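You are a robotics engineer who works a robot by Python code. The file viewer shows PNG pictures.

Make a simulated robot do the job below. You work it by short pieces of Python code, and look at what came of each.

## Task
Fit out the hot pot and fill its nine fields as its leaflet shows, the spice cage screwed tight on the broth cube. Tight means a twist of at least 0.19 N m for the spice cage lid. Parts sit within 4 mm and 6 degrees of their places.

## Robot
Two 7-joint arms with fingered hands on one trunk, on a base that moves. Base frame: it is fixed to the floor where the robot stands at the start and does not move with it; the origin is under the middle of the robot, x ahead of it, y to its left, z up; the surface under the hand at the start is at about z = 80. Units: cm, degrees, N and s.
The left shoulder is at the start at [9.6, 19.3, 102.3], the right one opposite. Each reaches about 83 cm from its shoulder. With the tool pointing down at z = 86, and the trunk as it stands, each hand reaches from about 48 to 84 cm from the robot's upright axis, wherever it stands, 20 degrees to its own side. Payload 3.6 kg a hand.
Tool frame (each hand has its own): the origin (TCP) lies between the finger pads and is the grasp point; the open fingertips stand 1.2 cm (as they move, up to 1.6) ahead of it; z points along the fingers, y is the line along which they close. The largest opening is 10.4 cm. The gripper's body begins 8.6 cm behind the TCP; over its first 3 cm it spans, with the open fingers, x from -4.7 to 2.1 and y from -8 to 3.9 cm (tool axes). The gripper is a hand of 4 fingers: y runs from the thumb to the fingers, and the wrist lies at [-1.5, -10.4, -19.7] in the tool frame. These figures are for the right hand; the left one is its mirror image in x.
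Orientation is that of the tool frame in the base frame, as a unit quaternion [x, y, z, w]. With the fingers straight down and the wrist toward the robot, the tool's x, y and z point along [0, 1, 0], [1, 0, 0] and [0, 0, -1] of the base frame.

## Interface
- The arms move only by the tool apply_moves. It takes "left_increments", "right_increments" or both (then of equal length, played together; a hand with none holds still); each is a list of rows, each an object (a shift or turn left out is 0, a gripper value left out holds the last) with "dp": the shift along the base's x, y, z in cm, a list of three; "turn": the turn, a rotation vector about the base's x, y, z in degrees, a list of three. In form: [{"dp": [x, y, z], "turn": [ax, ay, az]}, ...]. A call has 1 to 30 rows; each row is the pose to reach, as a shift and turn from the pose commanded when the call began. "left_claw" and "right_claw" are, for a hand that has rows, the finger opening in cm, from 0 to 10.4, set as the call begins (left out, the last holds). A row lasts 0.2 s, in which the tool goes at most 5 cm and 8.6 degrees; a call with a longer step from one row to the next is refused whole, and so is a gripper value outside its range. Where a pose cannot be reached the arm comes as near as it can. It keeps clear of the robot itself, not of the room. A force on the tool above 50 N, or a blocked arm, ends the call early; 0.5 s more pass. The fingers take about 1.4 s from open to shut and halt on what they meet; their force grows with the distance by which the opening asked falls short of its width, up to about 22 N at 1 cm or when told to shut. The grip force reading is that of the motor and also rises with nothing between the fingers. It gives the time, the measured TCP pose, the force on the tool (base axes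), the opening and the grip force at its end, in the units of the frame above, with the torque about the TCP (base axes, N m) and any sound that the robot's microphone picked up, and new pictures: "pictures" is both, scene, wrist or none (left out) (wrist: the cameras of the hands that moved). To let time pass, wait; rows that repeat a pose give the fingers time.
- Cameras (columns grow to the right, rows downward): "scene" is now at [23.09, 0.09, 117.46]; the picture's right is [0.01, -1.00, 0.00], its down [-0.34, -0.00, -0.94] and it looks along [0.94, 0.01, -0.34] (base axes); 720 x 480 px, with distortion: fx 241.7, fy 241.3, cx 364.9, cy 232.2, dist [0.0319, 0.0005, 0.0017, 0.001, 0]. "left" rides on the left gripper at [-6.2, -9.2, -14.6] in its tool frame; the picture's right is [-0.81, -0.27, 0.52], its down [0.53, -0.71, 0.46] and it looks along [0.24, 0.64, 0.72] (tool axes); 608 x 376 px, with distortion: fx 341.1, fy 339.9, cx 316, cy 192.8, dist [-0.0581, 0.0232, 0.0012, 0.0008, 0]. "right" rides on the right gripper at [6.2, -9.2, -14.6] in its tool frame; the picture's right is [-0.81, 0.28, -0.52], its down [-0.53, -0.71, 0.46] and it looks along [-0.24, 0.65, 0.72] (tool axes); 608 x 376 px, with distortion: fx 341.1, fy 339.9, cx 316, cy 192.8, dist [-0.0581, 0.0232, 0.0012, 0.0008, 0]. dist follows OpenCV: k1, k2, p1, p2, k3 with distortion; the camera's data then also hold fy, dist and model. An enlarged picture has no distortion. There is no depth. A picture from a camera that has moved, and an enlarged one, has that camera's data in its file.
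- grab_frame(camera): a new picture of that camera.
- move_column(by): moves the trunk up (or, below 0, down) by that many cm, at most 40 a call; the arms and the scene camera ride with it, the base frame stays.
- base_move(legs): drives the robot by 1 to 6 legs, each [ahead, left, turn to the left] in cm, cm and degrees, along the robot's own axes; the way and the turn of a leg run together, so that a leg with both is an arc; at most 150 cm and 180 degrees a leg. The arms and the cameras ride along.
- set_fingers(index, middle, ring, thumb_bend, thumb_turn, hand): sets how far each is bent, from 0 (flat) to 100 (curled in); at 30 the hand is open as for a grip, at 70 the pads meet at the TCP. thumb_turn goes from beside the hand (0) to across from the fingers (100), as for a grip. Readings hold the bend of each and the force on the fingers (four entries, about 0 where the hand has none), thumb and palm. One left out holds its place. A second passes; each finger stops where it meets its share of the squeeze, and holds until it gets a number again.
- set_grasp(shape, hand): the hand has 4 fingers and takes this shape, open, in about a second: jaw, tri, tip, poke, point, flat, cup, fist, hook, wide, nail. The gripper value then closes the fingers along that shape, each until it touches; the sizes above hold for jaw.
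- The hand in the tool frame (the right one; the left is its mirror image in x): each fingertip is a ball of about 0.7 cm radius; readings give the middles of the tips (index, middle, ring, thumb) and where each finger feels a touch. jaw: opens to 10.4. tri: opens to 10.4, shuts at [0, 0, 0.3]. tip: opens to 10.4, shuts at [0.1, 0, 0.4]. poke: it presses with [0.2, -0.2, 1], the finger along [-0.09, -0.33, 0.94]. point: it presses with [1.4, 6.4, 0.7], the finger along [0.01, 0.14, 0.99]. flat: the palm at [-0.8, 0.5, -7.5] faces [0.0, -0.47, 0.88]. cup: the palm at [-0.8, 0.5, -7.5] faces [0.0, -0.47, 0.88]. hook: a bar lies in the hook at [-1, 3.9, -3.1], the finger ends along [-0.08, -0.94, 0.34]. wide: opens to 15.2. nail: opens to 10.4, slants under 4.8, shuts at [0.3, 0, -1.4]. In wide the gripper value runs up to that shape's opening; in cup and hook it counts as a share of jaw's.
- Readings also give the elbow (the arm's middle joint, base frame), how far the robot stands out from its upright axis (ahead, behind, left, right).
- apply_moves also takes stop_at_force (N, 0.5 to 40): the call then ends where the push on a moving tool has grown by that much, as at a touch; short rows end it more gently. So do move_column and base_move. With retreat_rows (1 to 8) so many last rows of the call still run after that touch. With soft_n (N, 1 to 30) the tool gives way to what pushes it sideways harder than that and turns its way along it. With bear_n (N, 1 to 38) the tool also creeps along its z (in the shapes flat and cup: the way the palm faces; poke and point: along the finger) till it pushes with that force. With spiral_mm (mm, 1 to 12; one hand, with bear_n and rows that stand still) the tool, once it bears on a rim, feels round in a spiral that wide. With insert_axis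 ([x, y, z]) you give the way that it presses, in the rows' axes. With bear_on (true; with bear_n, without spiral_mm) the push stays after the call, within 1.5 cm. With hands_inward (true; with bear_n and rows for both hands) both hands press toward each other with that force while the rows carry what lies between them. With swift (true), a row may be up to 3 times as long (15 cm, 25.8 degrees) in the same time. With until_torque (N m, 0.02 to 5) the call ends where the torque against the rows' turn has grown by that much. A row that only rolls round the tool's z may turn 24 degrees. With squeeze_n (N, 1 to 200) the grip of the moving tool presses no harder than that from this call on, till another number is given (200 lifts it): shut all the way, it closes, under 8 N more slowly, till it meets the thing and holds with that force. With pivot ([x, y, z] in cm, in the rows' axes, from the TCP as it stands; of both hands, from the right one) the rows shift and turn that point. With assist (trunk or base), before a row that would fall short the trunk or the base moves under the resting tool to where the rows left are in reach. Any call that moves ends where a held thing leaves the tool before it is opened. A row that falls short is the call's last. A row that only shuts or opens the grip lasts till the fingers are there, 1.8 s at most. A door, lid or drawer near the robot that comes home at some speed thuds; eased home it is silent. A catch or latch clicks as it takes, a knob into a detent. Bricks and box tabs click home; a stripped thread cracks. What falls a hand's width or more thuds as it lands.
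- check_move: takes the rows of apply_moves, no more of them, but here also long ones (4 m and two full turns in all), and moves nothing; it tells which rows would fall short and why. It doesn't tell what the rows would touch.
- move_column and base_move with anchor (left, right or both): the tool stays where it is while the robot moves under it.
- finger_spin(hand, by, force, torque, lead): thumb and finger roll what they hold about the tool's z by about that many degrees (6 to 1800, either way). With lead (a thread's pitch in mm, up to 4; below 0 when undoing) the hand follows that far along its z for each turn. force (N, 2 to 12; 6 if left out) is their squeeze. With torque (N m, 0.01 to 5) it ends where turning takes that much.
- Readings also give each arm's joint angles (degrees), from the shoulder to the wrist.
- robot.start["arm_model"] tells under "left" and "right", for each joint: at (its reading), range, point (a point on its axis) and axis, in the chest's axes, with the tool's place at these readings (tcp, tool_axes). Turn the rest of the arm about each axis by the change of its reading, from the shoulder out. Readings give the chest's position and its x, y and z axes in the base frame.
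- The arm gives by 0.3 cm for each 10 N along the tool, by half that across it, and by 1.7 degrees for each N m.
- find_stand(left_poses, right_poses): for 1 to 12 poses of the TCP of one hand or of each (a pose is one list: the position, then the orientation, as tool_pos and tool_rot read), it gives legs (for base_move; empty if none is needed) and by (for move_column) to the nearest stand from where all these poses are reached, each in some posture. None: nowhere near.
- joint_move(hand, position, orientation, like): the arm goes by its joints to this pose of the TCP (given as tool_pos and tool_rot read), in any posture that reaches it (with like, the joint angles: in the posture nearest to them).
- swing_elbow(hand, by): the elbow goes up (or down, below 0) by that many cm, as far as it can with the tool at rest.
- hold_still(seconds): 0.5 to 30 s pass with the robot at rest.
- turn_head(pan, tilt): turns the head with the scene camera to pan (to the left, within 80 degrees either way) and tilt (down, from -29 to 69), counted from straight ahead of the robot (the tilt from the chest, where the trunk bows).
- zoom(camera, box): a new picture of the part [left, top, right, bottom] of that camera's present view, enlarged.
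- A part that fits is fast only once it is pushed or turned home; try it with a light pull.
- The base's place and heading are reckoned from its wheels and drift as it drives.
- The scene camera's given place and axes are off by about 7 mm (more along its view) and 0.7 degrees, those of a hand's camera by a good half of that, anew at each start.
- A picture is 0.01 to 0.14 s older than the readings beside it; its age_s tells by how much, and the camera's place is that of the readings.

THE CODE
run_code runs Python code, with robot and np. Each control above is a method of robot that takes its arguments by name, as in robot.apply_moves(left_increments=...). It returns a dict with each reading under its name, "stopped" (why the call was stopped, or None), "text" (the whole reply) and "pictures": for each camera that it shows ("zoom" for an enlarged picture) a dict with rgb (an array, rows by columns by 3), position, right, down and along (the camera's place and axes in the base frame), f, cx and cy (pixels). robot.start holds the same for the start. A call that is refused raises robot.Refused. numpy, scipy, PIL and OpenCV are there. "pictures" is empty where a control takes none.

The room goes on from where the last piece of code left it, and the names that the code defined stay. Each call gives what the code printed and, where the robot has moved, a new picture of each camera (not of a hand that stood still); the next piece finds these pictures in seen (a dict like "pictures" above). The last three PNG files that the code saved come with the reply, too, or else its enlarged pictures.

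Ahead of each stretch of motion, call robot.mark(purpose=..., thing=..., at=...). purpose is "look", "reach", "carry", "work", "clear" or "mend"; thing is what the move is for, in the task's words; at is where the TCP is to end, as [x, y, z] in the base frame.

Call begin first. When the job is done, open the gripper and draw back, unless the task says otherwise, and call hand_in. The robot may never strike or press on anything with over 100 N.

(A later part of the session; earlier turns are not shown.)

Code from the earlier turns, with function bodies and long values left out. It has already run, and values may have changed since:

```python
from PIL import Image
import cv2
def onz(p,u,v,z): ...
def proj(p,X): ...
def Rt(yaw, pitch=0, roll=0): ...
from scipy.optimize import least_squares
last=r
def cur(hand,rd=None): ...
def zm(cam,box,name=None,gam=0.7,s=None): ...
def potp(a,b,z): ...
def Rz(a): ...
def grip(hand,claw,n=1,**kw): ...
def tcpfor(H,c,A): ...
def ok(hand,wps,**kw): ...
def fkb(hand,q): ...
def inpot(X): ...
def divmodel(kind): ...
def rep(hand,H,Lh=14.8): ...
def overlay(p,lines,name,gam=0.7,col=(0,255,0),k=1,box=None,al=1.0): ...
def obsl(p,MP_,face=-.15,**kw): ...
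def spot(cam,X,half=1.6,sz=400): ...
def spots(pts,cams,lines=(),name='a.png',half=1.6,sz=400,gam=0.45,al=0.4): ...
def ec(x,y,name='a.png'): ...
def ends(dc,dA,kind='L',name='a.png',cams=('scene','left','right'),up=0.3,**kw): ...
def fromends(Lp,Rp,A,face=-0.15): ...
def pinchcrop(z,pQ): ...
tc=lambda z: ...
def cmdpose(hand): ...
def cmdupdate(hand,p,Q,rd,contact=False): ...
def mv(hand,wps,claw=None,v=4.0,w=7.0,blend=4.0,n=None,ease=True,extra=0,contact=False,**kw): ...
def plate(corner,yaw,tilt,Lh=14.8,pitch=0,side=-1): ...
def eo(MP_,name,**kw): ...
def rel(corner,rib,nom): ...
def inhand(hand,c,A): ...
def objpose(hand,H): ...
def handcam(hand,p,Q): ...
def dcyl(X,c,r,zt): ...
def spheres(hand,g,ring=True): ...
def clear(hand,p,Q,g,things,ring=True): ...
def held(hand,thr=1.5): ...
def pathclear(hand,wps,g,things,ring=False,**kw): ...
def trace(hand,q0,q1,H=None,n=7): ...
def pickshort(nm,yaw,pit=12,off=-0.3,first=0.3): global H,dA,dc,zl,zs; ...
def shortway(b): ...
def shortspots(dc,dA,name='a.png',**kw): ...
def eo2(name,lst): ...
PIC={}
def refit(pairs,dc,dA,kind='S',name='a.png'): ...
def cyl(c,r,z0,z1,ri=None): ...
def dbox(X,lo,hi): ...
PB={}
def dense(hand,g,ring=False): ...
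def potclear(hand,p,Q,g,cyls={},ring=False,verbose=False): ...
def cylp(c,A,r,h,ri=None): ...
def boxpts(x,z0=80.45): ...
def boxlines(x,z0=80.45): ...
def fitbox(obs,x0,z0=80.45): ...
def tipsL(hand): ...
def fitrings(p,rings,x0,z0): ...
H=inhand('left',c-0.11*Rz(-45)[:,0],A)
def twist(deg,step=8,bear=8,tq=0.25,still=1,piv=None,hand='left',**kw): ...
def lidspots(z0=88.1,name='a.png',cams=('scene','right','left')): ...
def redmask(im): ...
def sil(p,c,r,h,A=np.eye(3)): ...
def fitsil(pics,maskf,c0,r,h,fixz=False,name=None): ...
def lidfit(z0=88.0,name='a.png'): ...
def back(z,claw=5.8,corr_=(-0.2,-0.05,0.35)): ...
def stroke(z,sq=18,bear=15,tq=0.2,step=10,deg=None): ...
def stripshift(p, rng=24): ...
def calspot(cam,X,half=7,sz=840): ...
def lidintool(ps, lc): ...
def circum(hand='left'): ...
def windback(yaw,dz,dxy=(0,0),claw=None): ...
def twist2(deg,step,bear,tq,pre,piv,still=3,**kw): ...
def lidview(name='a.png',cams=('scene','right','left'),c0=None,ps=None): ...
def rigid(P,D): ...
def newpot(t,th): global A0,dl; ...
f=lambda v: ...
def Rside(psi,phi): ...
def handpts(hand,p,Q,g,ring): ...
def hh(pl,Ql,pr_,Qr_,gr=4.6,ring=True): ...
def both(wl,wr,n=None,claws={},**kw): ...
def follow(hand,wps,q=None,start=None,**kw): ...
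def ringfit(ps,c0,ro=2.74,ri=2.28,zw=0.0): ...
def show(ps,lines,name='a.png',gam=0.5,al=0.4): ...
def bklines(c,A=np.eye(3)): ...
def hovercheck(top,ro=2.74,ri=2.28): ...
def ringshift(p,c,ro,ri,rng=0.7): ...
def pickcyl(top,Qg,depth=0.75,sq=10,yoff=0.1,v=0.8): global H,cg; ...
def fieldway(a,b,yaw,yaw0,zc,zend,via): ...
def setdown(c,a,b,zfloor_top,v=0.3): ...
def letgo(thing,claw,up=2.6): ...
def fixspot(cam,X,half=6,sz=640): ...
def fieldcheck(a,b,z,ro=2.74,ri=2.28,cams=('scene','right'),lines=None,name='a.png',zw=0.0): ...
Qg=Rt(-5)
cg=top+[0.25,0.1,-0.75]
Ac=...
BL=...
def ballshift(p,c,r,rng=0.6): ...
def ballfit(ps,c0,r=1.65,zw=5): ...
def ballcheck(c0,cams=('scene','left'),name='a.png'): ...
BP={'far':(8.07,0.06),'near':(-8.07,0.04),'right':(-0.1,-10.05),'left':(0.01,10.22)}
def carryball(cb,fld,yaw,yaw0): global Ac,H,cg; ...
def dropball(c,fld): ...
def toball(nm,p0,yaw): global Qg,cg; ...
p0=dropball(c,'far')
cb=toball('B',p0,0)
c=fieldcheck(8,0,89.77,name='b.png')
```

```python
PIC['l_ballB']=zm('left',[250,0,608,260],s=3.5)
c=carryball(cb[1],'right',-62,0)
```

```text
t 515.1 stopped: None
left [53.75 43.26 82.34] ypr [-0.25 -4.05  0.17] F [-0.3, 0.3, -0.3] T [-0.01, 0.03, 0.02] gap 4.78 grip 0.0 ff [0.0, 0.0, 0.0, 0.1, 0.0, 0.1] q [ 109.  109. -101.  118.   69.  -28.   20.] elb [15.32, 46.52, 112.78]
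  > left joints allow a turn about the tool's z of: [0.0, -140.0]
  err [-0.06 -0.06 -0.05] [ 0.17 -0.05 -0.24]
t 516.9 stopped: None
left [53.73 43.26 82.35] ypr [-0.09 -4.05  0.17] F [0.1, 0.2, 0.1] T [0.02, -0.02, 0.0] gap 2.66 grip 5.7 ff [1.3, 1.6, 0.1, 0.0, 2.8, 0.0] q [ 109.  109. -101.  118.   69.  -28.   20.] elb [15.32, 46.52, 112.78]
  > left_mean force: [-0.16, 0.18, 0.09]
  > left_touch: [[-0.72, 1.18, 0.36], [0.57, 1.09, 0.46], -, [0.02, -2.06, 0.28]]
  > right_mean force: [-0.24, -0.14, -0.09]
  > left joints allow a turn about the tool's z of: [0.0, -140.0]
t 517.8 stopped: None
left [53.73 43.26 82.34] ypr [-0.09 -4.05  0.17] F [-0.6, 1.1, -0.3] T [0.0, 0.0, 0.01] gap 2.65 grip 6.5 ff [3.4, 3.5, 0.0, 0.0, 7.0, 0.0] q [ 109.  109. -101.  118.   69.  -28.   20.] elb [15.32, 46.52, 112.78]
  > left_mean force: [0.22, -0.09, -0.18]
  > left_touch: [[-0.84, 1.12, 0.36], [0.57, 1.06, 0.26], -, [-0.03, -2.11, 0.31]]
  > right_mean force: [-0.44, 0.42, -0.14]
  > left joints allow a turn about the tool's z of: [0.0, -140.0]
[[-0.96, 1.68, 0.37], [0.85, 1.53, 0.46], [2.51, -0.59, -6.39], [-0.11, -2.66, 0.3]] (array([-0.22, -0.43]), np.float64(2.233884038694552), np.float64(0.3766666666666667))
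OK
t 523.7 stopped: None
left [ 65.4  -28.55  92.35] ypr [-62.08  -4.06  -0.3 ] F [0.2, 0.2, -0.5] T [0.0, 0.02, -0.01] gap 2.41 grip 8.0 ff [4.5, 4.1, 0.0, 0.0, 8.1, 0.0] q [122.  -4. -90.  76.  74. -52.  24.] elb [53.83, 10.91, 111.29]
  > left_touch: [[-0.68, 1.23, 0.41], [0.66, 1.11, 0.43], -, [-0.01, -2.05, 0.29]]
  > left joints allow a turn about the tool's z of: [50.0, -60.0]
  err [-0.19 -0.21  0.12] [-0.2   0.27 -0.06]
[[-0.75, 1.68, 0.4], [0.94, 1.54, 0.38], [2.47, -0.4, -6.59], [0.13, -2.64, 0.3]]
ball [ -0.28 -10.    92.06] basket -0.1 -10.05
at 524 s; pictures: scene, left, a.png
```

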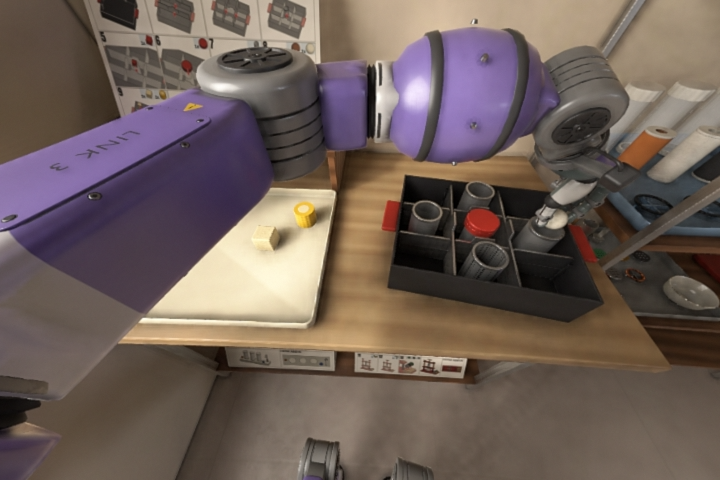

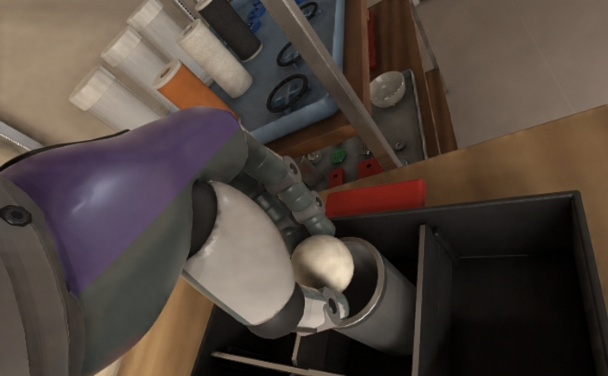

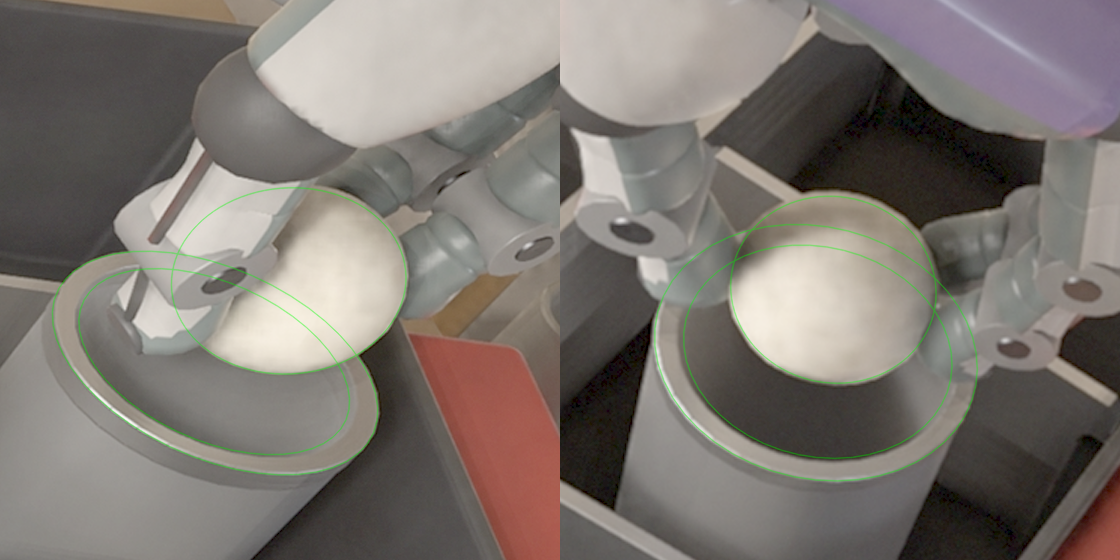

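```python
p0=dropball(c,'right')
cb=toball('C',p0,3)
c=fieldcheck(0,-10,89.77,name='b.png')
```

```text
t 527.6 stopped: None
left [ 65.56 -28.44  91.21] ypr [-62.08  -3.95  -0.27] F [-0.6, -0.1, 0.3] T [0.02, 0.02, 0.0] gap 2.37 grip 1.8 ff [1.9, 1.8, 0.0, 0.0, 3.3, 0.0] q [120.  -5. -90.  75.  74. -51.  23.] elb [53.65, 10.62, 110.14]
  > left_touch: [[-0.69, 1.23, 0.44], [0.62, 1.1, 0.4], -, [-0.16, -2.12, 0.41]]
  > left joints allow a turn about the tool's z of: [50.0, -60.0]
  err [-0.17 -0.01  0.07] [-0.05  0.25 -0.04]
t 528.8 stopped: None
left [ 65.57 -28.45  91.23] ypr [-62.08  -4.06  -0.3 ] F [0.0, -0.6, 0.5] T [-0.05, 0.02, 0.01] gap 3.77 grip 0.1 ff [0.1, 0.0, 0.0, 0.0, 0.1, 0.1] q [120.  -5. -90.  75.  74. -51.  23.] elb [53.73, 10.58, 110.52]
  > left_mean force: [0.25, 0.01, -0.24]
  > right_mean force: [0.28, -0.07, -0.11]
  > left joints allow a turn about the tool's z of: [50.0, -60.0]
[]
OK (np.float64(0.0), array([ 120.,  114., -101.,  110.,   86.,  -37.,   -0.]))
t 535.1 stopped: None
left [52.72 49.25 85.87] ypr [ 2.84 -3.97 -0.02] F [0.0, 0.6, -0.4] T [0.01, -0.01, 0.01] gap 4.88 grip 0.1 ff [0.0, 0.0, 0.0, 0.0, 0.0, 0.1] q [ 119.  114. -100.  110.   86.  -36.    0.] elb [12.86, 45.72, 111.47]
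  > left joints allow a turn about the tool's z of: [170.0, -160.0]
  err [0.02 0.   0.05] [-0.02  0.03 -0.16]
[array([52.57, 49.37, 82.12]), array([52.61, 49.33, 82.12])]
ring res 0.01 ring res 0.0 top [ -0.2  -10.01  89.88] scene only [ -0.08 -10.1   89.77]
at 537 s; pictures: scene, left, a.png, b.png
```

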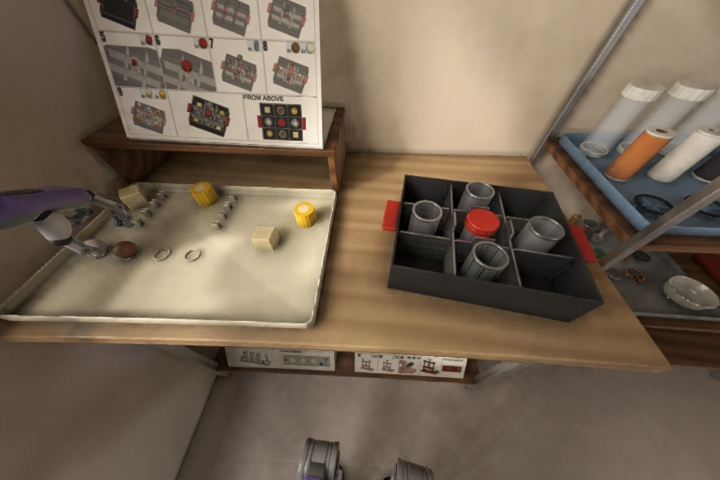

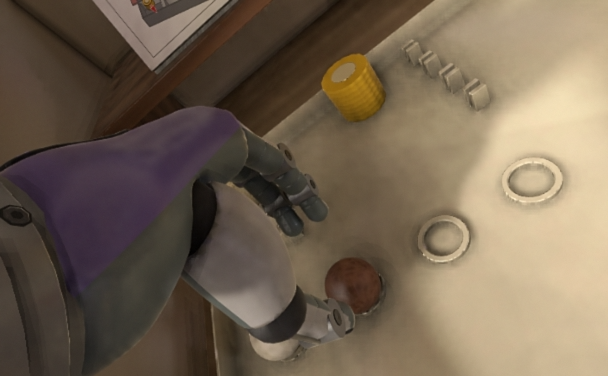

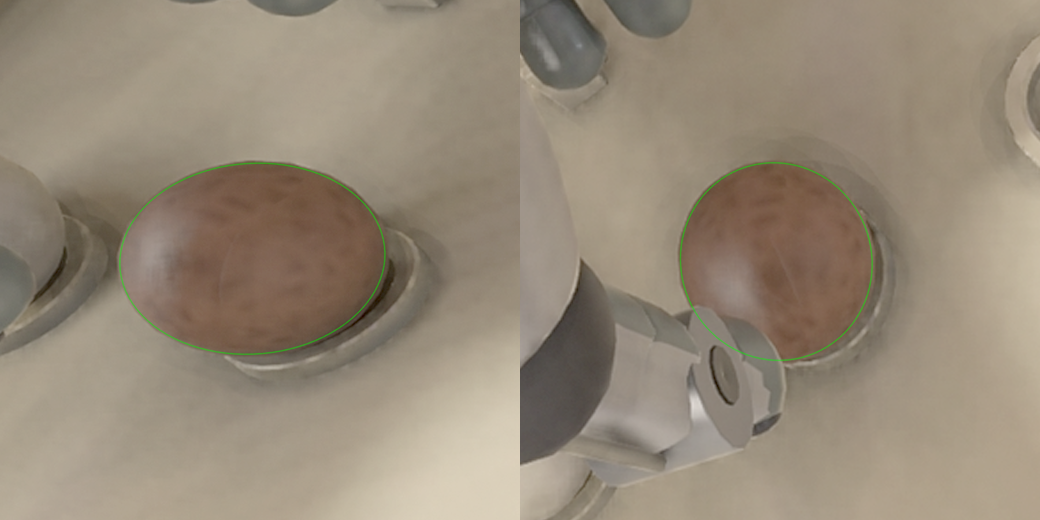

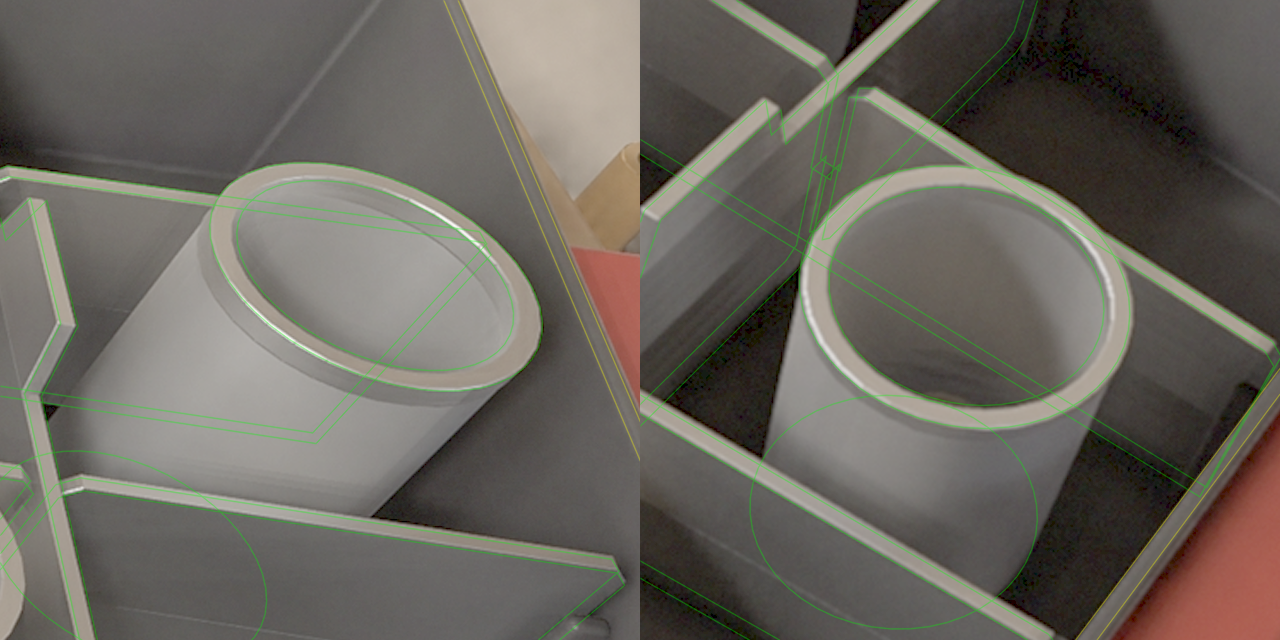

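```python
PIC['l_ballC']=zm('left',[250,0,608,260],s=3.5)
c=carryball(cb[1],'near',-62,3)
```

```text
t 543.1 stopped: None
left [52.76 49.27 82.29] ypr [ 2.83 -3.98  0.14] F [0.1, -0.5, 0.6] T [-0.01, -0.01, -0.01] gap 4.88 grip 0.0 ff [0.0, 0.1, 0.0, 0.0, 0.0, 0.0] q [ 117.  112. -105.  108.   85.  -29.    1.] elb [13.96, 46.62, 111.42]
  > left joints allow a turn about the tool's z of: [0.0, 0.0]
  err [ 0.07 -0.07 -0.1 ] [ 0.14  0.03 -0.16]
t 544.6 stopped: None
left [52.78 49.27 82.31] ypr [ 2.83 -3.98  0.14] F [-0.5, 0.4, 0.0] T [-0.01, 0.01, 0.0] gap 2.84 grip 5.4 ff [2.3, 1.2, 0.0, 0.0, 3.8, 0.0] q [ 117.  112. -105.  108.   85.  -29.    1.] elb [13.96, 46.62, 111.42]
  > left_mean force: [-0.16, -0.04, 0.27]
  > left_touch: [[-0.69, 1.49, 0.41], [0.57, 1.19, 0.32], -, [-0.13, -1.7, 0.14]]
  > right_mean force: [0.34, -0.17, -0.09]
  > left joints allow a turn about the tool's z of: [0.0, 0.0]
t 545.2 stopped: None
left [52.78 49.26 82.31] ypr [ 2.83 -3.98  0.14] F [-0.3, 0.6, 0.1] T [-0.03, -0.01, -0.01] gap 2.63 grip 5.7 ff [3.1, 1.8, 0.0, 0.0, 4.9, 0.0] q [ 117.  112. -105.  108.   85.  -29.    1.] elb [13.96, 46.62, 111.42]
  > left_mean force: [-0.32, 0.28, -0.07]
  > left_touch: [[-0.77, 1.4, 0.42], [0.6, 1.3, 0.41], -, [0.01, -1.79, 0.36]]
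  > right_mean force: [0.29, -0.28, 0.07]
  > left joints allow a turn about the tool's z of: [0.0, 0.0]
[[-0.75, 2.09, 0.43], [0.88, 1.68, 0.37], [2.52, -0.72, -6.19], [0.05, -2.41, 0.29]] (array([-0.45, -0.18]), np.float64(2.2877207368827364), np.float64(0.36333333333333334))
OK
t 550.8 stopped: None
left [ 57.77 -17.64  92.25] ypr [-61.84  -3.89  -0.03] F [-0.3, -0.5, -0.1] T [0.01, 0.03, 0.03] gap 2.66 grip 5.2 ff [3.6, 1.6, 0.0, 0.0, 5.0, 0.0] q [122.  17. -90. 113.  64. -57.  42.] elb [53.56, 22.38, 111.15]
  > left_touch: [[-0.78, 1.45, 0.32], [0.62, 1.34, 0.29], -, [-0.17, -1.79, 0.32]]
  > left joints allow a turn about the tool's z of: [140.0, -130.0]
  err [0.01 0.19 0.04] [0.06 0.1  0.19]
[[-0.89, 1.98, 0.46], [0.88, 1.68, 0.37], [2.58, -0.44, -6.52], [-0.15, -2.42, 0.25]]
ball [-8.32  0.16 92.06] basket -8.07 0.04
at 551 s; pictures: scene, left, a.png
```

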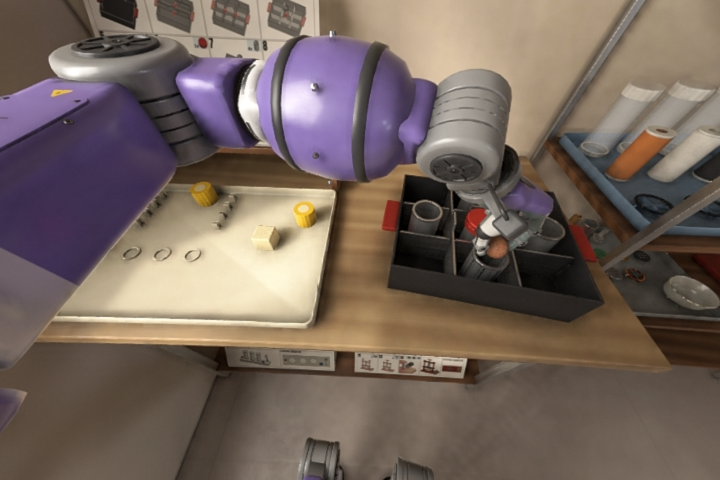

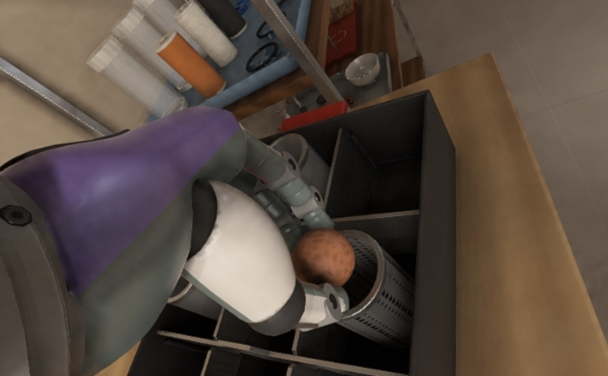

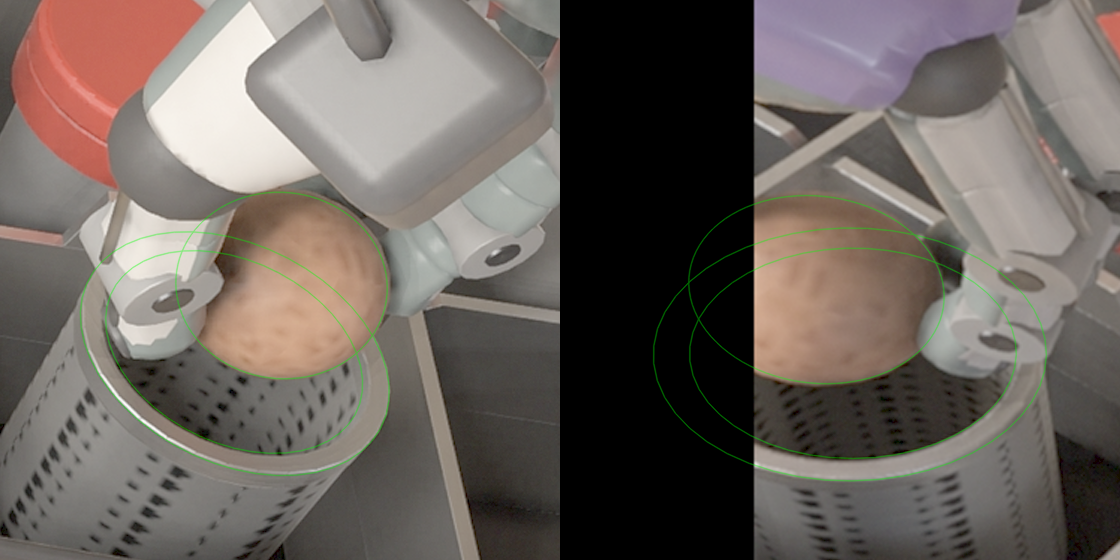

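```python
p0=dropball(c,'near')
cb=toball('D',p0,3)
c=fieldcheck(-8,0,89.77,name='b.png')
```

```text
t 554.7 stopped: None
left [ 57.96 -17.82  91.12] ypr [-61.73  -3.89  -0.03] F [0.6, 0.1, -0.8] T [-0.02, 0.0, 0.05] gap 2.66 grip 1.9 ff [1.9, 0.7, 0.1, 0.1, 2.2, 0.0] q [120.  17. -91. 112.  63. -56.  41.] elb [53.54, 22.02, 110.21]
  > left_touch: [[-0.77, 1.49, 0.45], [0.54, 1.2, 0.47], -, [-0.1, -1.85, 0.22]]
  > left joints allow a turn about the tool's z of: [140.0, -130.0]
  err [-0.06  0.1   0.01] [0.05 0.08 0.26]
t 556.2 stopped: None
left [ 57.97 -17.81  91.15] ypr [-61.73  -3.89  -0.03] F [-1.1, -0.1, 0.2] T [0.0, -0.01, 0.0] gap 3.82 grip 0.0 ff [0.1, 0.0, 0.0, 0.0, 0.0, 0.0] q [121.  17. -91. 112.  63. -56.  41.] elb [53.71, 21.97, 110.21]
  > left_mean force: [0.31, 0.15, 0.24]
  > right_mean force: [0.04, 0.22, -0.21]
  > left joints allow a turn about the tool's z of: [140.0, -130.0]
[]
OK (np.float64(0.0), array([ 123.,  113., -102.,   98.,  100.,  -39.,  -18.]))
t 562.1 stopped: None
left [52.03 55.12 85.68] ypr [ 3.17 -4.05 -0.11] F [0.1, 0.4, -0.1] T [0.02, -0.01, 0.02] gap 4.66 grip 0.1 ff [0.0, 0.0, 0.0, 0.0, 0.1, 0.0] q [ 122.  112. -103.   97.  101.  -38.  -19.] elb [13.54, 46.05, 111.05]
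  > left joints allow a turn about the tool's z of: [150.0, -180.0]
  err [ 0.   -0.09 -0.14] [-0.11 -0.06  0.16]
[array([51.95, 55.4 , 82.12]), array([51.93, 55.28, 82.12])]
ring res 0.01 ring res 0.0 top [-8.07  0.04 89.81] scene only [-8.05  0.02 89.77]
at 564 s; pictures: scene, left, a.png, b.png
```

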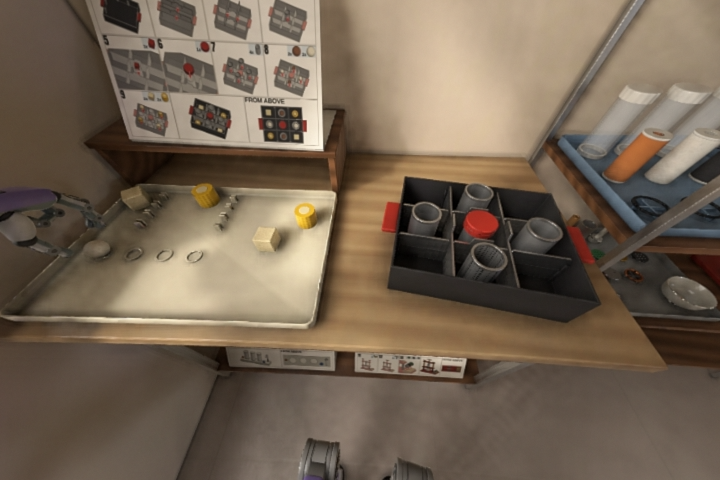

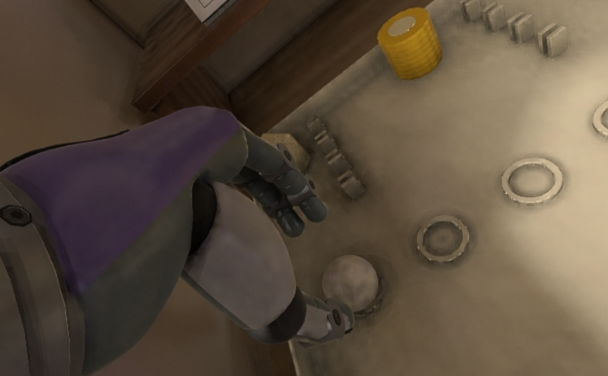

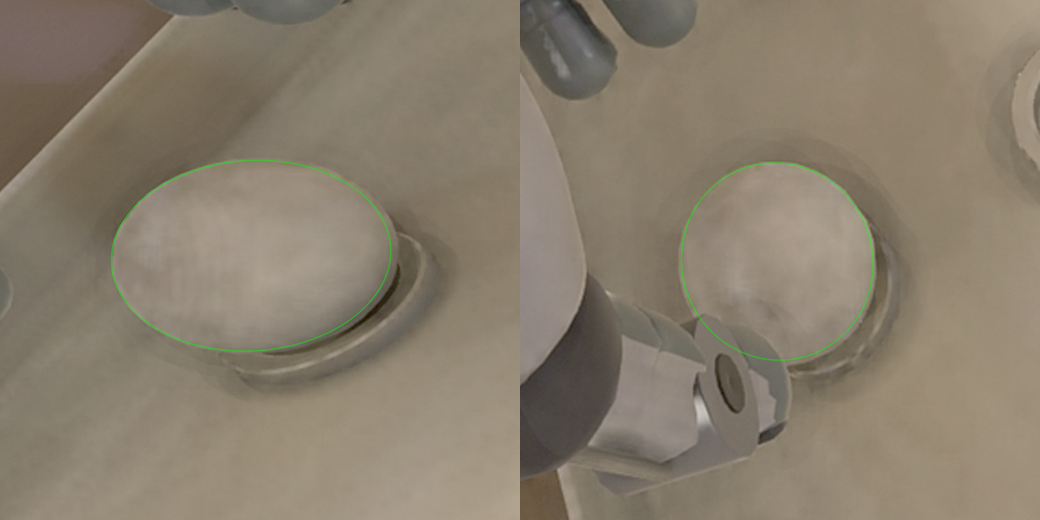

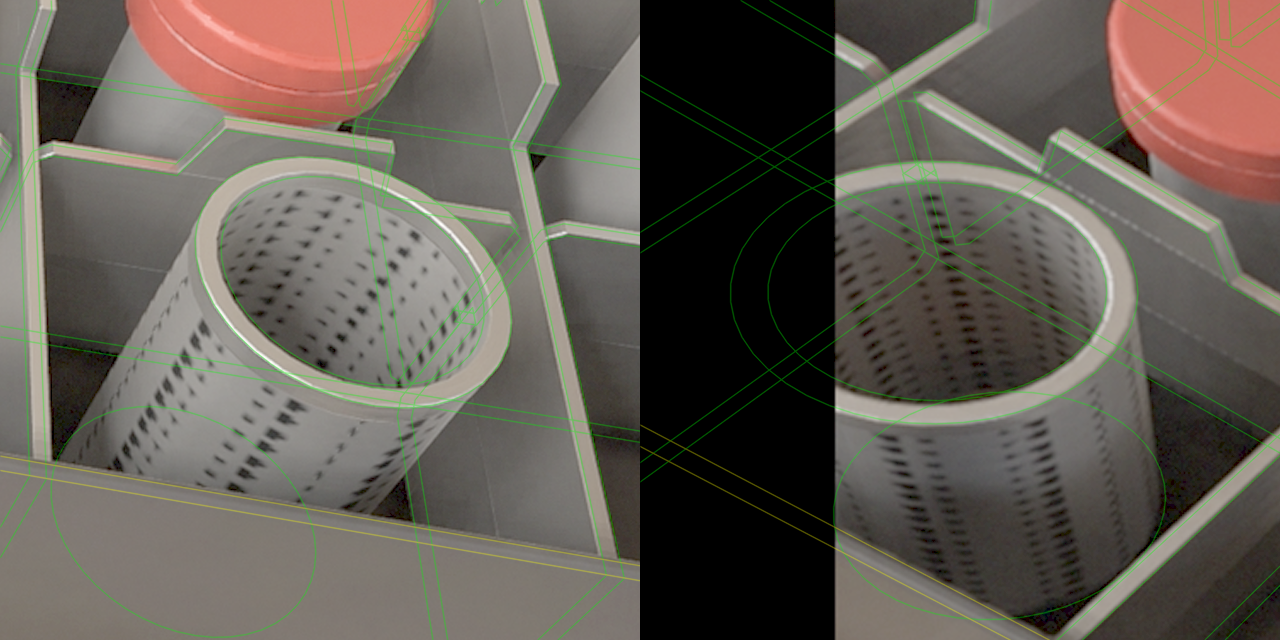

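```python
PIC['l_ballD']=zm('left',[250,0,608,260],s=3.5)
c=carryball(cb[1],'left',-55,3)
p_=fixspot('left',potp(0,10.2,91),5,560)
rb=ringfit([p_],potp(0.01,10.22,89.77),zw=5);bb=ballfit([p_],objpose('left',H)[0]);print('hand cam: basket',inpot(rb),'ball',inpot(bb))
overlay(p_,[ballshift(p_,bb,1.65)[2]]+bklines(rb)[1:],'b.png',gam=0.5,al=0.4);
```

```text
t 570.2 stopped: None
left [52.05 55.24 82.48] ypr [ 3.16 -4.05  0.05] F [-0.6, 1.0, 0.9] T [-0.04, -0.05, 0.01] gap 4.66 grip 0.1 ff [0.0, 0.0, 0.1, 0.1, 0.0, 0.0] q [ 122.  111. -109.   95.  102.  -32.  -21.] elb [14.53, 46.43, 110.41]
  > left joints allow a turn about the tool's z of: [140.0, 0.0]
  err [ 0.04 -0.04  0.09] [ 0.05 -0.05  0.16]
t 571.7 stopped: None
left [52.03 55.25 82.48] ypr [ 3.16 -4.05  0.05] F [-0.2, -0.3, 0.4] T [0.02, -0.01, -0.01] gap 2.83 grip 7.8 ff [3.7, 3.2, 0.0, 0.0, 7.0, 0.1] q [ 122.  111. -109.   95.  102.  -32.  -21.] elb [14.53, 46.43, 110.41]
  > left_mean force: [-0.11, -0.07, 0.29]
  > left_touch: [[-0.69, 1.65, 0.41], [0.59, 1.56, 0.28], -, [-0.12, -1.68, 0.35]]
  > right_mean force: [-0.03, 0.06, -0.28]
  > left joints allow a turn about the tool's z of: [140.0, 0.0]
[[-0.87, 2.1, 0.4], [0.88, 1.94, 0.36], [2.52, -0.71, -5.87], [0.02, -2.16, 0.32]] (array([-0.18,  0.02]), np.float64(2.190604738859326), np.float64(0.36000000000000004))
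OK
t 577.0 stopped: None
left [66.07 -7.77 92.16] ypr [-55.06  -4.24   0.11] F [0.4, -0.2, 0.2] T [0.02, -0.02, 0.01] gap 2.69 grip 7.7 ff [3.9, 3.6, 0.0, 0.0, 7.0, 0.1] q [120.  32. -88. 109.  71. -54.  27.] elb [50.56, 30.28, 110.33]
  > left_touch: [[-0.75, 1.59, 0.49], [0.58, 1.37, 0.37], -, [-0.08, -1.7, 0.29]]
  > left joints allow a turn about the tool's z of: [170.0, -160.0]
  err [ 0.07 -0.09 -0.04] [-0.13 -0.21 -0.08]
[[-0.87, 2.1, 0.4], [0.88, 1.94, 0.36], [2.54, -0.43, -6.59], [0.02, -2.16, 0.32]]
ball [-0.01 10.2  91.9 ] basket 0.01 10.22
ring res 0.0 hand cam: basket [-0.01  9.98 89.77] ball [ 0.02 10.04 91.89]
at 578 s; pictures: scene, left, a.png, b.png
```

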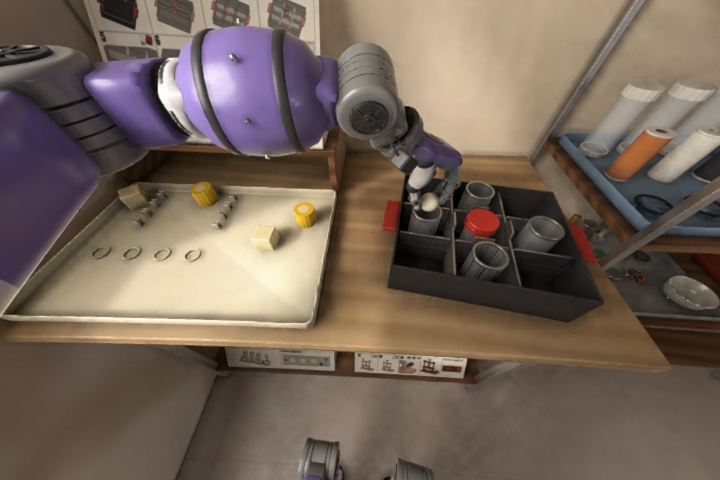

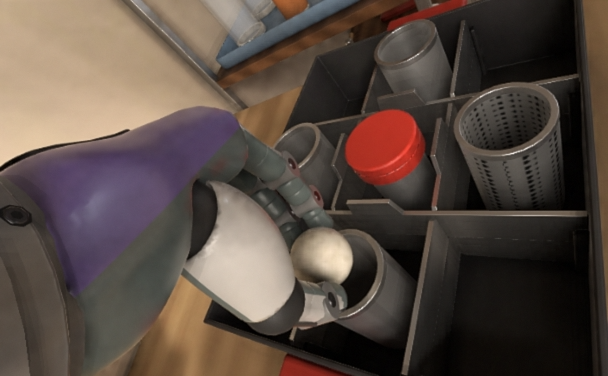

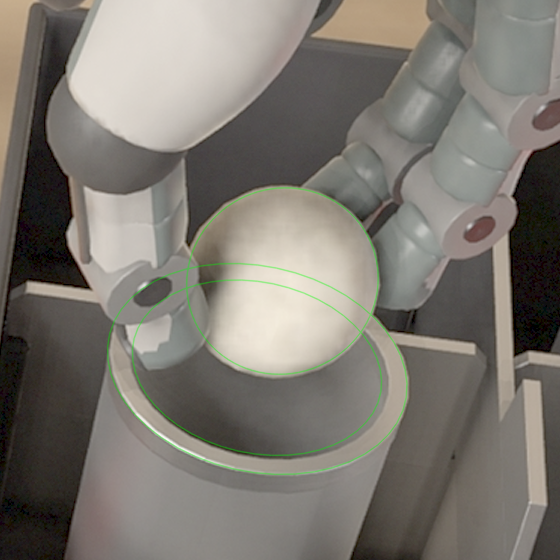

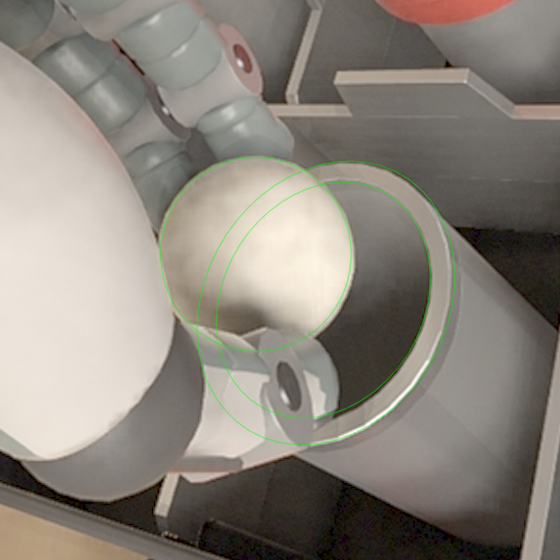

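```python
pt,Qt=cur('left');ctr=pt+Qt@np.array([0,0.5,-3.5])
ps=[fixspot('scene',ctr,8,900),zm('left',[170,90,390,360],s=3.3)]
HP=[dict(p) for p in ps];HPpose=(pt,Qt,last['left_fingertips'])
for p,n in zip(ps,('a.png','b.png')): Image.fromarray((255*(p['rgb']/255.)**0.55).astype(np.uint8)).save(n)
print(last['left_fingertips'],last['left_bend'])
```

```text
[[-0.87, 2.1, 0.4], [0.88, 1.94, 0.36], [2.54, -0.43, -6.59], [0.02, -2.16, 0.32]] [59.0, 61.0, 100.0, 59.0, 100.0]
at 581 s; pictures: a.png, b.png
```

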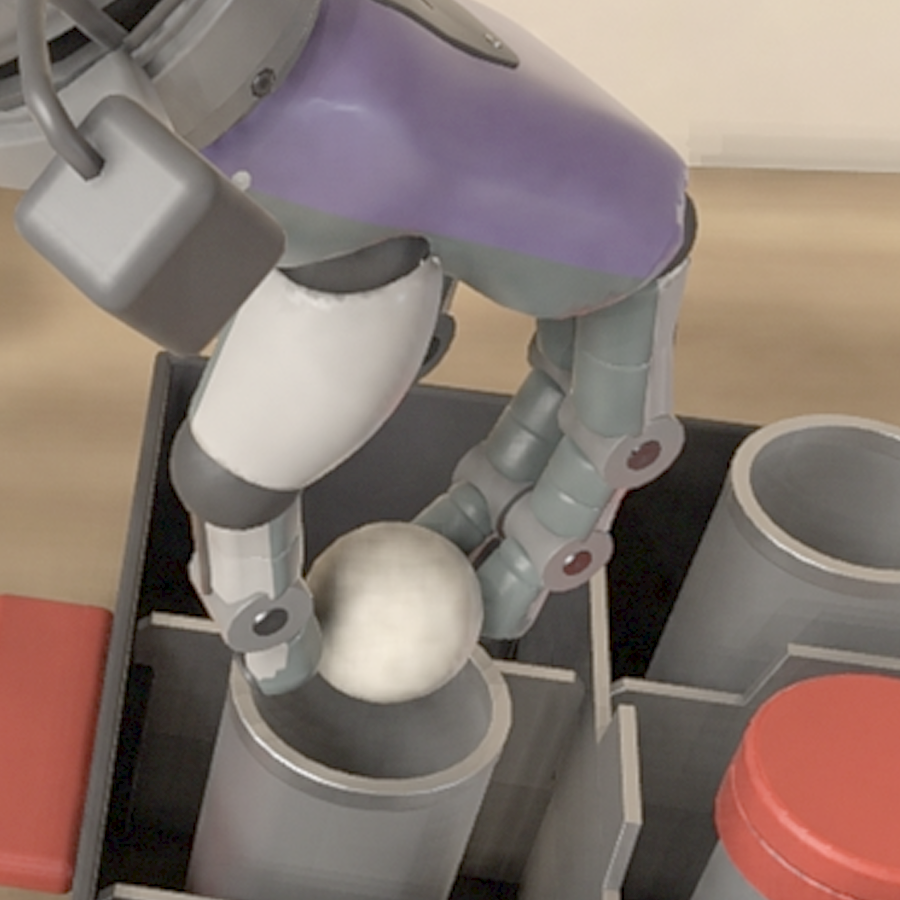

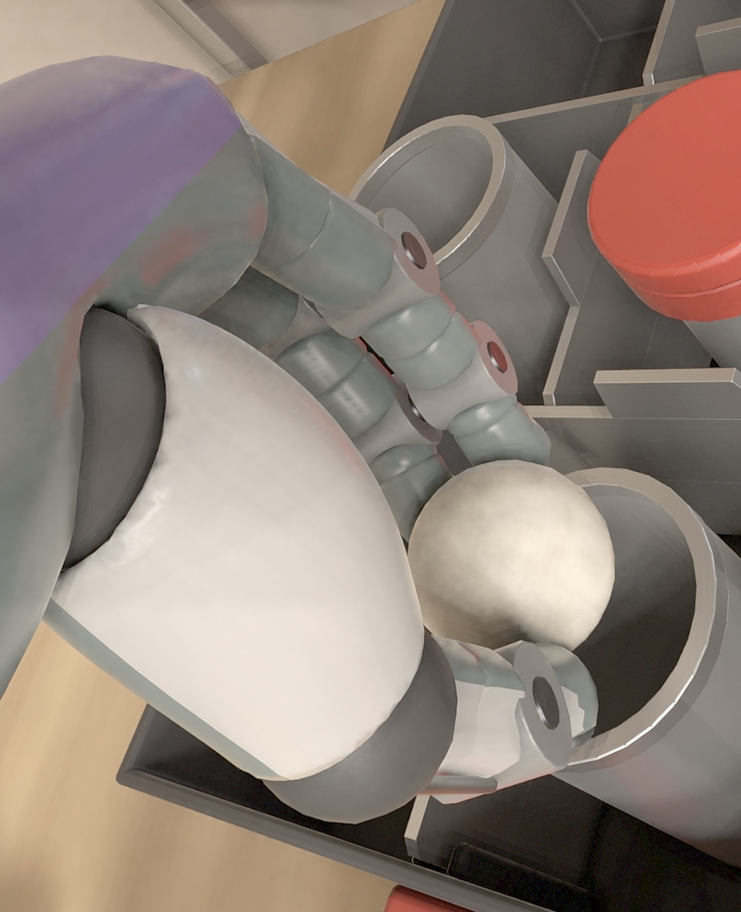

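```python
print(c, cur('left'))
```

```text
[66.   -7.73 91.9 ] (array([66.07, -7.77, 92.16]), array([[ 0.82,  0.57,  0.04],
       [ 0.57, -0.82, -0.06],
       [ 0.  ,  0.07, -1.  ]]))
at 581 s; pictures: none, as the robot has not moved
```

```python
robot.mark(purpose='carry',thing='white ball',at=list(cmdpose('left')[0]+[0,0,-0.95]))
p0=dropball(c,'left')
print(last['text'])
```

```text
t 583.0 stopped: None
left [65.91 -7.7  91.32] ypr [-55.06  -4.24   0.11] F [-0.4, -0.1, -0.1] T [-0.02, -0.01, -0.01] gap 2.75 grip 1.9 ff [1.4, 0.8, 0.0, 0.1, 2.0, 0.0] q [119.  32. -88. 108.  70. -53.  27.] elb [50.9, 30.0, 109.81]
  > left_touch: [[-0.83, 1.63, 0.32], [0.58, 1.37, 0.3], -, [-0.13, -1.8, 0.25]]
  > left joints allow a turn about the tool's z of: [170.0, -160.0]
  err [-0.13 -0.02  0.08] [-0.11 -0.17 -0.07]
t 584.4 stopped: None
left [65.91 -7.71 91.34] ypr [-55.06  -4.24   0.11] F [-0.3, 0.0, -0.9] T [0.01, 0.01, 0.0] gap 3.81 grip 0.0 ff [0.0, 0.1, 0.0, 0.1, 0.1, 0.1] q [119.  32. -88. 108.  70. -53.  27.] elb [50.9, 30.0, 109.81]
  > left_mean force: [0.01, 0.0, -0.05]
  > right_mean force: [-0.07, 0.25, 0.02]
  > left joints allow a turn about the tool's z of: [170.0, -160.0]
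[]
t: 584.4
left_tool_pos: [65.91, -7.71, 91.34]
left_tool_rot: [0.953, 0.3, 0.012, 0.035]
left_ft_force: [-0.3, 0.0, -0.9]
left_mean force: [0.01, 0.0, -0.05]
left_torque: [0.01, 0.01, 0.0]
left_finger_gap: 3.81
left_grasp_force: 0.0
left_shape: tri
left_bend: [55.0, 55.0, 95.0, 55.0, 100.0]
left_finger forces: [0.0, 0.1, 0.0, 0.1, 0.1, 0.1]
left_fingertips: [[-0.86, 2.54, 0.39], [0.88, 2.68, 0.38], [2.52, -0.68, -5.57], [0.01, -2.8, 0.32]]
left_joint angles: [119.1, 32.3, -88.5, 108.5, 70.1, -52.9, 27.1]
left_elbow: [50.9, 30.0, 109.81]
right_tool_pos: [52.78, -41.22, 112.2]
right_tool_rot: [0.708, 0.706, 0.0, -0.002]
right_ft_force: [-0.4, 0.0, 0.9]
right_mean force: [-0.07, 0.25, 0.02]
right_torque: [-0.02, -0.01, -0.01]
right_finger_gap: 9.81
right_grasp_force: 0.0
right_shape: jaw
right_bend: [31.0, 30.0, 30.0, 34.0, 97.0]
right_finger forces: [0.0, 0.0, 0.1, 0.0, 0.0, 0.0]
right_fingertips: [[0.56, 5.75, 0.25], [-1.06, 5.93, 0.4], [-2.76, 5.86, 0.1], [-0.01, -5.82, 0.15]]
right_joint angles: [138.2, 92.5, -60.5, 120.3, -84.7, 97.1, -151.5]
right_elbow: [23.47, -53.86, 113.03]
left joints allow a turn about the tool's z of: [170.0, -160.0]
trunk travel left (down, up): [-34.6, 19.0]
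robot x, y, heading: [14.9, -3.27, -0.3]
stands out: [56.5, 27.5, 39.3, 56.9]
chest position: [21.05, -3.23, 112.22]
chest axes: [[0.8486, -0.0023, -0.529], [0.0027, 1.0, 0.0], [0.529, -0.0014, 0.8486]]
head pan, tilt: [10.0, 50.1]
at 584 s; pictures: scene, left
```

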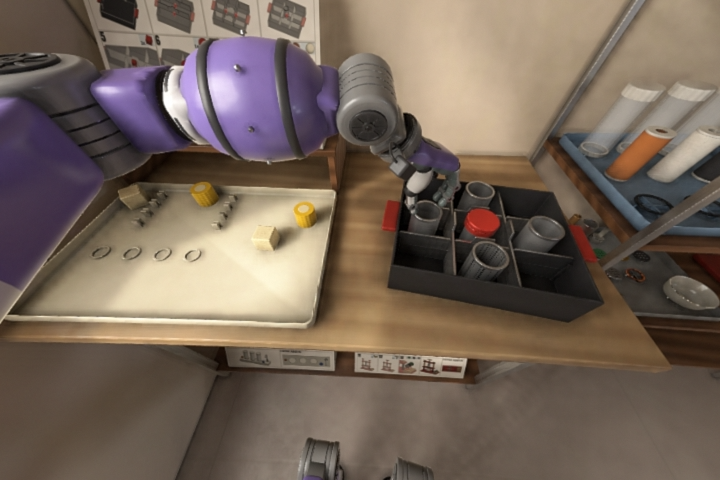

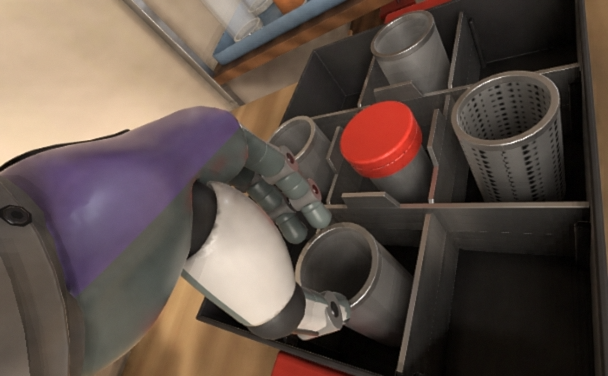

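```python
print(PB)
print(HPpose)
print(np.round(spheres('left',3.8,True),2))
```

```text
{'L-1': ([-4.15, -14.8, 80], [-3.85, 14.8, 87.25]), 'Lt-1': ([-4.15, -1.8, 80], [-3.85, 1.8, 88.85]), 'S-1': ([-11.8, -5.15, 80], [11.8, -4.85, 87.25]), 'St-1': ([-1.8, -5.15, 80], [1.8, -4.85, 88.85]), 'Wa-1': ([-12.299999999999999, -15.3, 80], [-11.9, 15.3, 88.1]), 'Wb-1': ([-12.3, -15.299999999999999, 80], [12.3, -14.9, 88.1]), 'L1': ([3.85, -14.8, 80], [4.15, 14.8, 87.25]), 'Lt1': ([3.85, -1.8, 80], [4.15, 1.8, 88.85]), 'S1': ([-11.8, 4.85, 80], [11.8, 5.15, 87.25]), 'St1': ([-1.8, 4.85, 80], [1.8, 5.15, 88.85]), 'Wa1': ([11.9, -15.3, 80], [12.299999999999999, 15.3, 88.1]), 'Wb1': ([-12.3, 14.9, 80], [12.3, 15.299999999999999, 88.1])}
(array([66.07, -7.77, 92.16]), array([[ 0.82,  0.57,  0.04],
       [ 0.57, -0.82, -0.06],
       [ 0.  ,  0.07, -1.  ]]), [[-0.87, 2.1, 0.4], [0.88, 1.94, 0.36], [2.54, -0.43, -6.59], [0.02, -2.16, 0.32]])
[[ -0.    -2.6    0.3    0.8 ]
 [ -0.    -3.08  -1.7    1.  ]
 [ -0.    -3.49  -3.1    1.  ]
 [ -0.    -3.9   -4.6    1.45]
 [  0.2   -4.55  -6.8    2.1 ]
 [  0.5   -5.    -9.5    2.4 ]
 [  1.3   -4.   -12.     3.6 ]
 [  1.5   -7.   -16.     3.8 ]
 [  1.5  -10.4  -19.7    5.3 ]
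 [ -6.2   -9.2  -14.6    2.8 ]
 [ -0.     1.    -9.     2.4 ]
 [  2.6    1.    -9.5    2.4 ]
 [  2.6   -3.   -10.5    2.4 ]
 [ -0.7    2.6    0.35   0.78]
 [ -0.7    3.13  -1.3    0.9 ]
 [ -0.8    3.63  -3.7    1.  ]
 [ -0.84   2.78  -6.     1.  ]
 [  1.1    2.6    0.35   0.78]
 [  1.1    3.13  -1.3    0.9 ]
 [  1.26   3.63  -3.7    1.  ]
 [  1.32   2.78  -6.     1.  ]
 [  2.8    2.6    0.35   0.78]
 [  2.8    3.13  -1.3    0.9 ]
 [  3.22   3.63  -3.7    1.  ]
 [  3.36   2.78  -6.     1.  ]]
at 584 s; pictures: none, as the robot has not moved
```

```python
p,Q=cur('left')
X=p+Q@np.array([0,0.5,-2.5])
ps=[spot(cam,X,7.5,900) for cam in ['scene','left','right']]
HP2=ps;HP2pose=(p,Q,last['left_fingertips'])
tips=np.array(last['left_fingertips'])
def ballring(pic,c,r):
    w=c-pic['position'];w/=np.linalg.norm(w);u=np.cross(w,[0,0,1.]);u/=np.linalg.norm(u);v=np.cross(w,u);t=np.linspace(0,2*np.pi,33)
    return c+r*(np.outer(np.cos(t),u)+np.outer(np.sin(t),v))
for pic,n in zip(ps,'abc'):
    if pic is None: print('none');continue
    Image.fromarray(overlay(pic,[ballring(pic,p+Q@t,0.7) for t in tips],None,gam=0.5,al=0.5)).save(n+'.png')
    print(n,Q.T@(pic['position']-p))
```

```text
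a [-23.85 -21.84 -32.35]
b [ -6.05  -9.26 -14.88]
none
at 587 s; pictures: a.png, b.png
```

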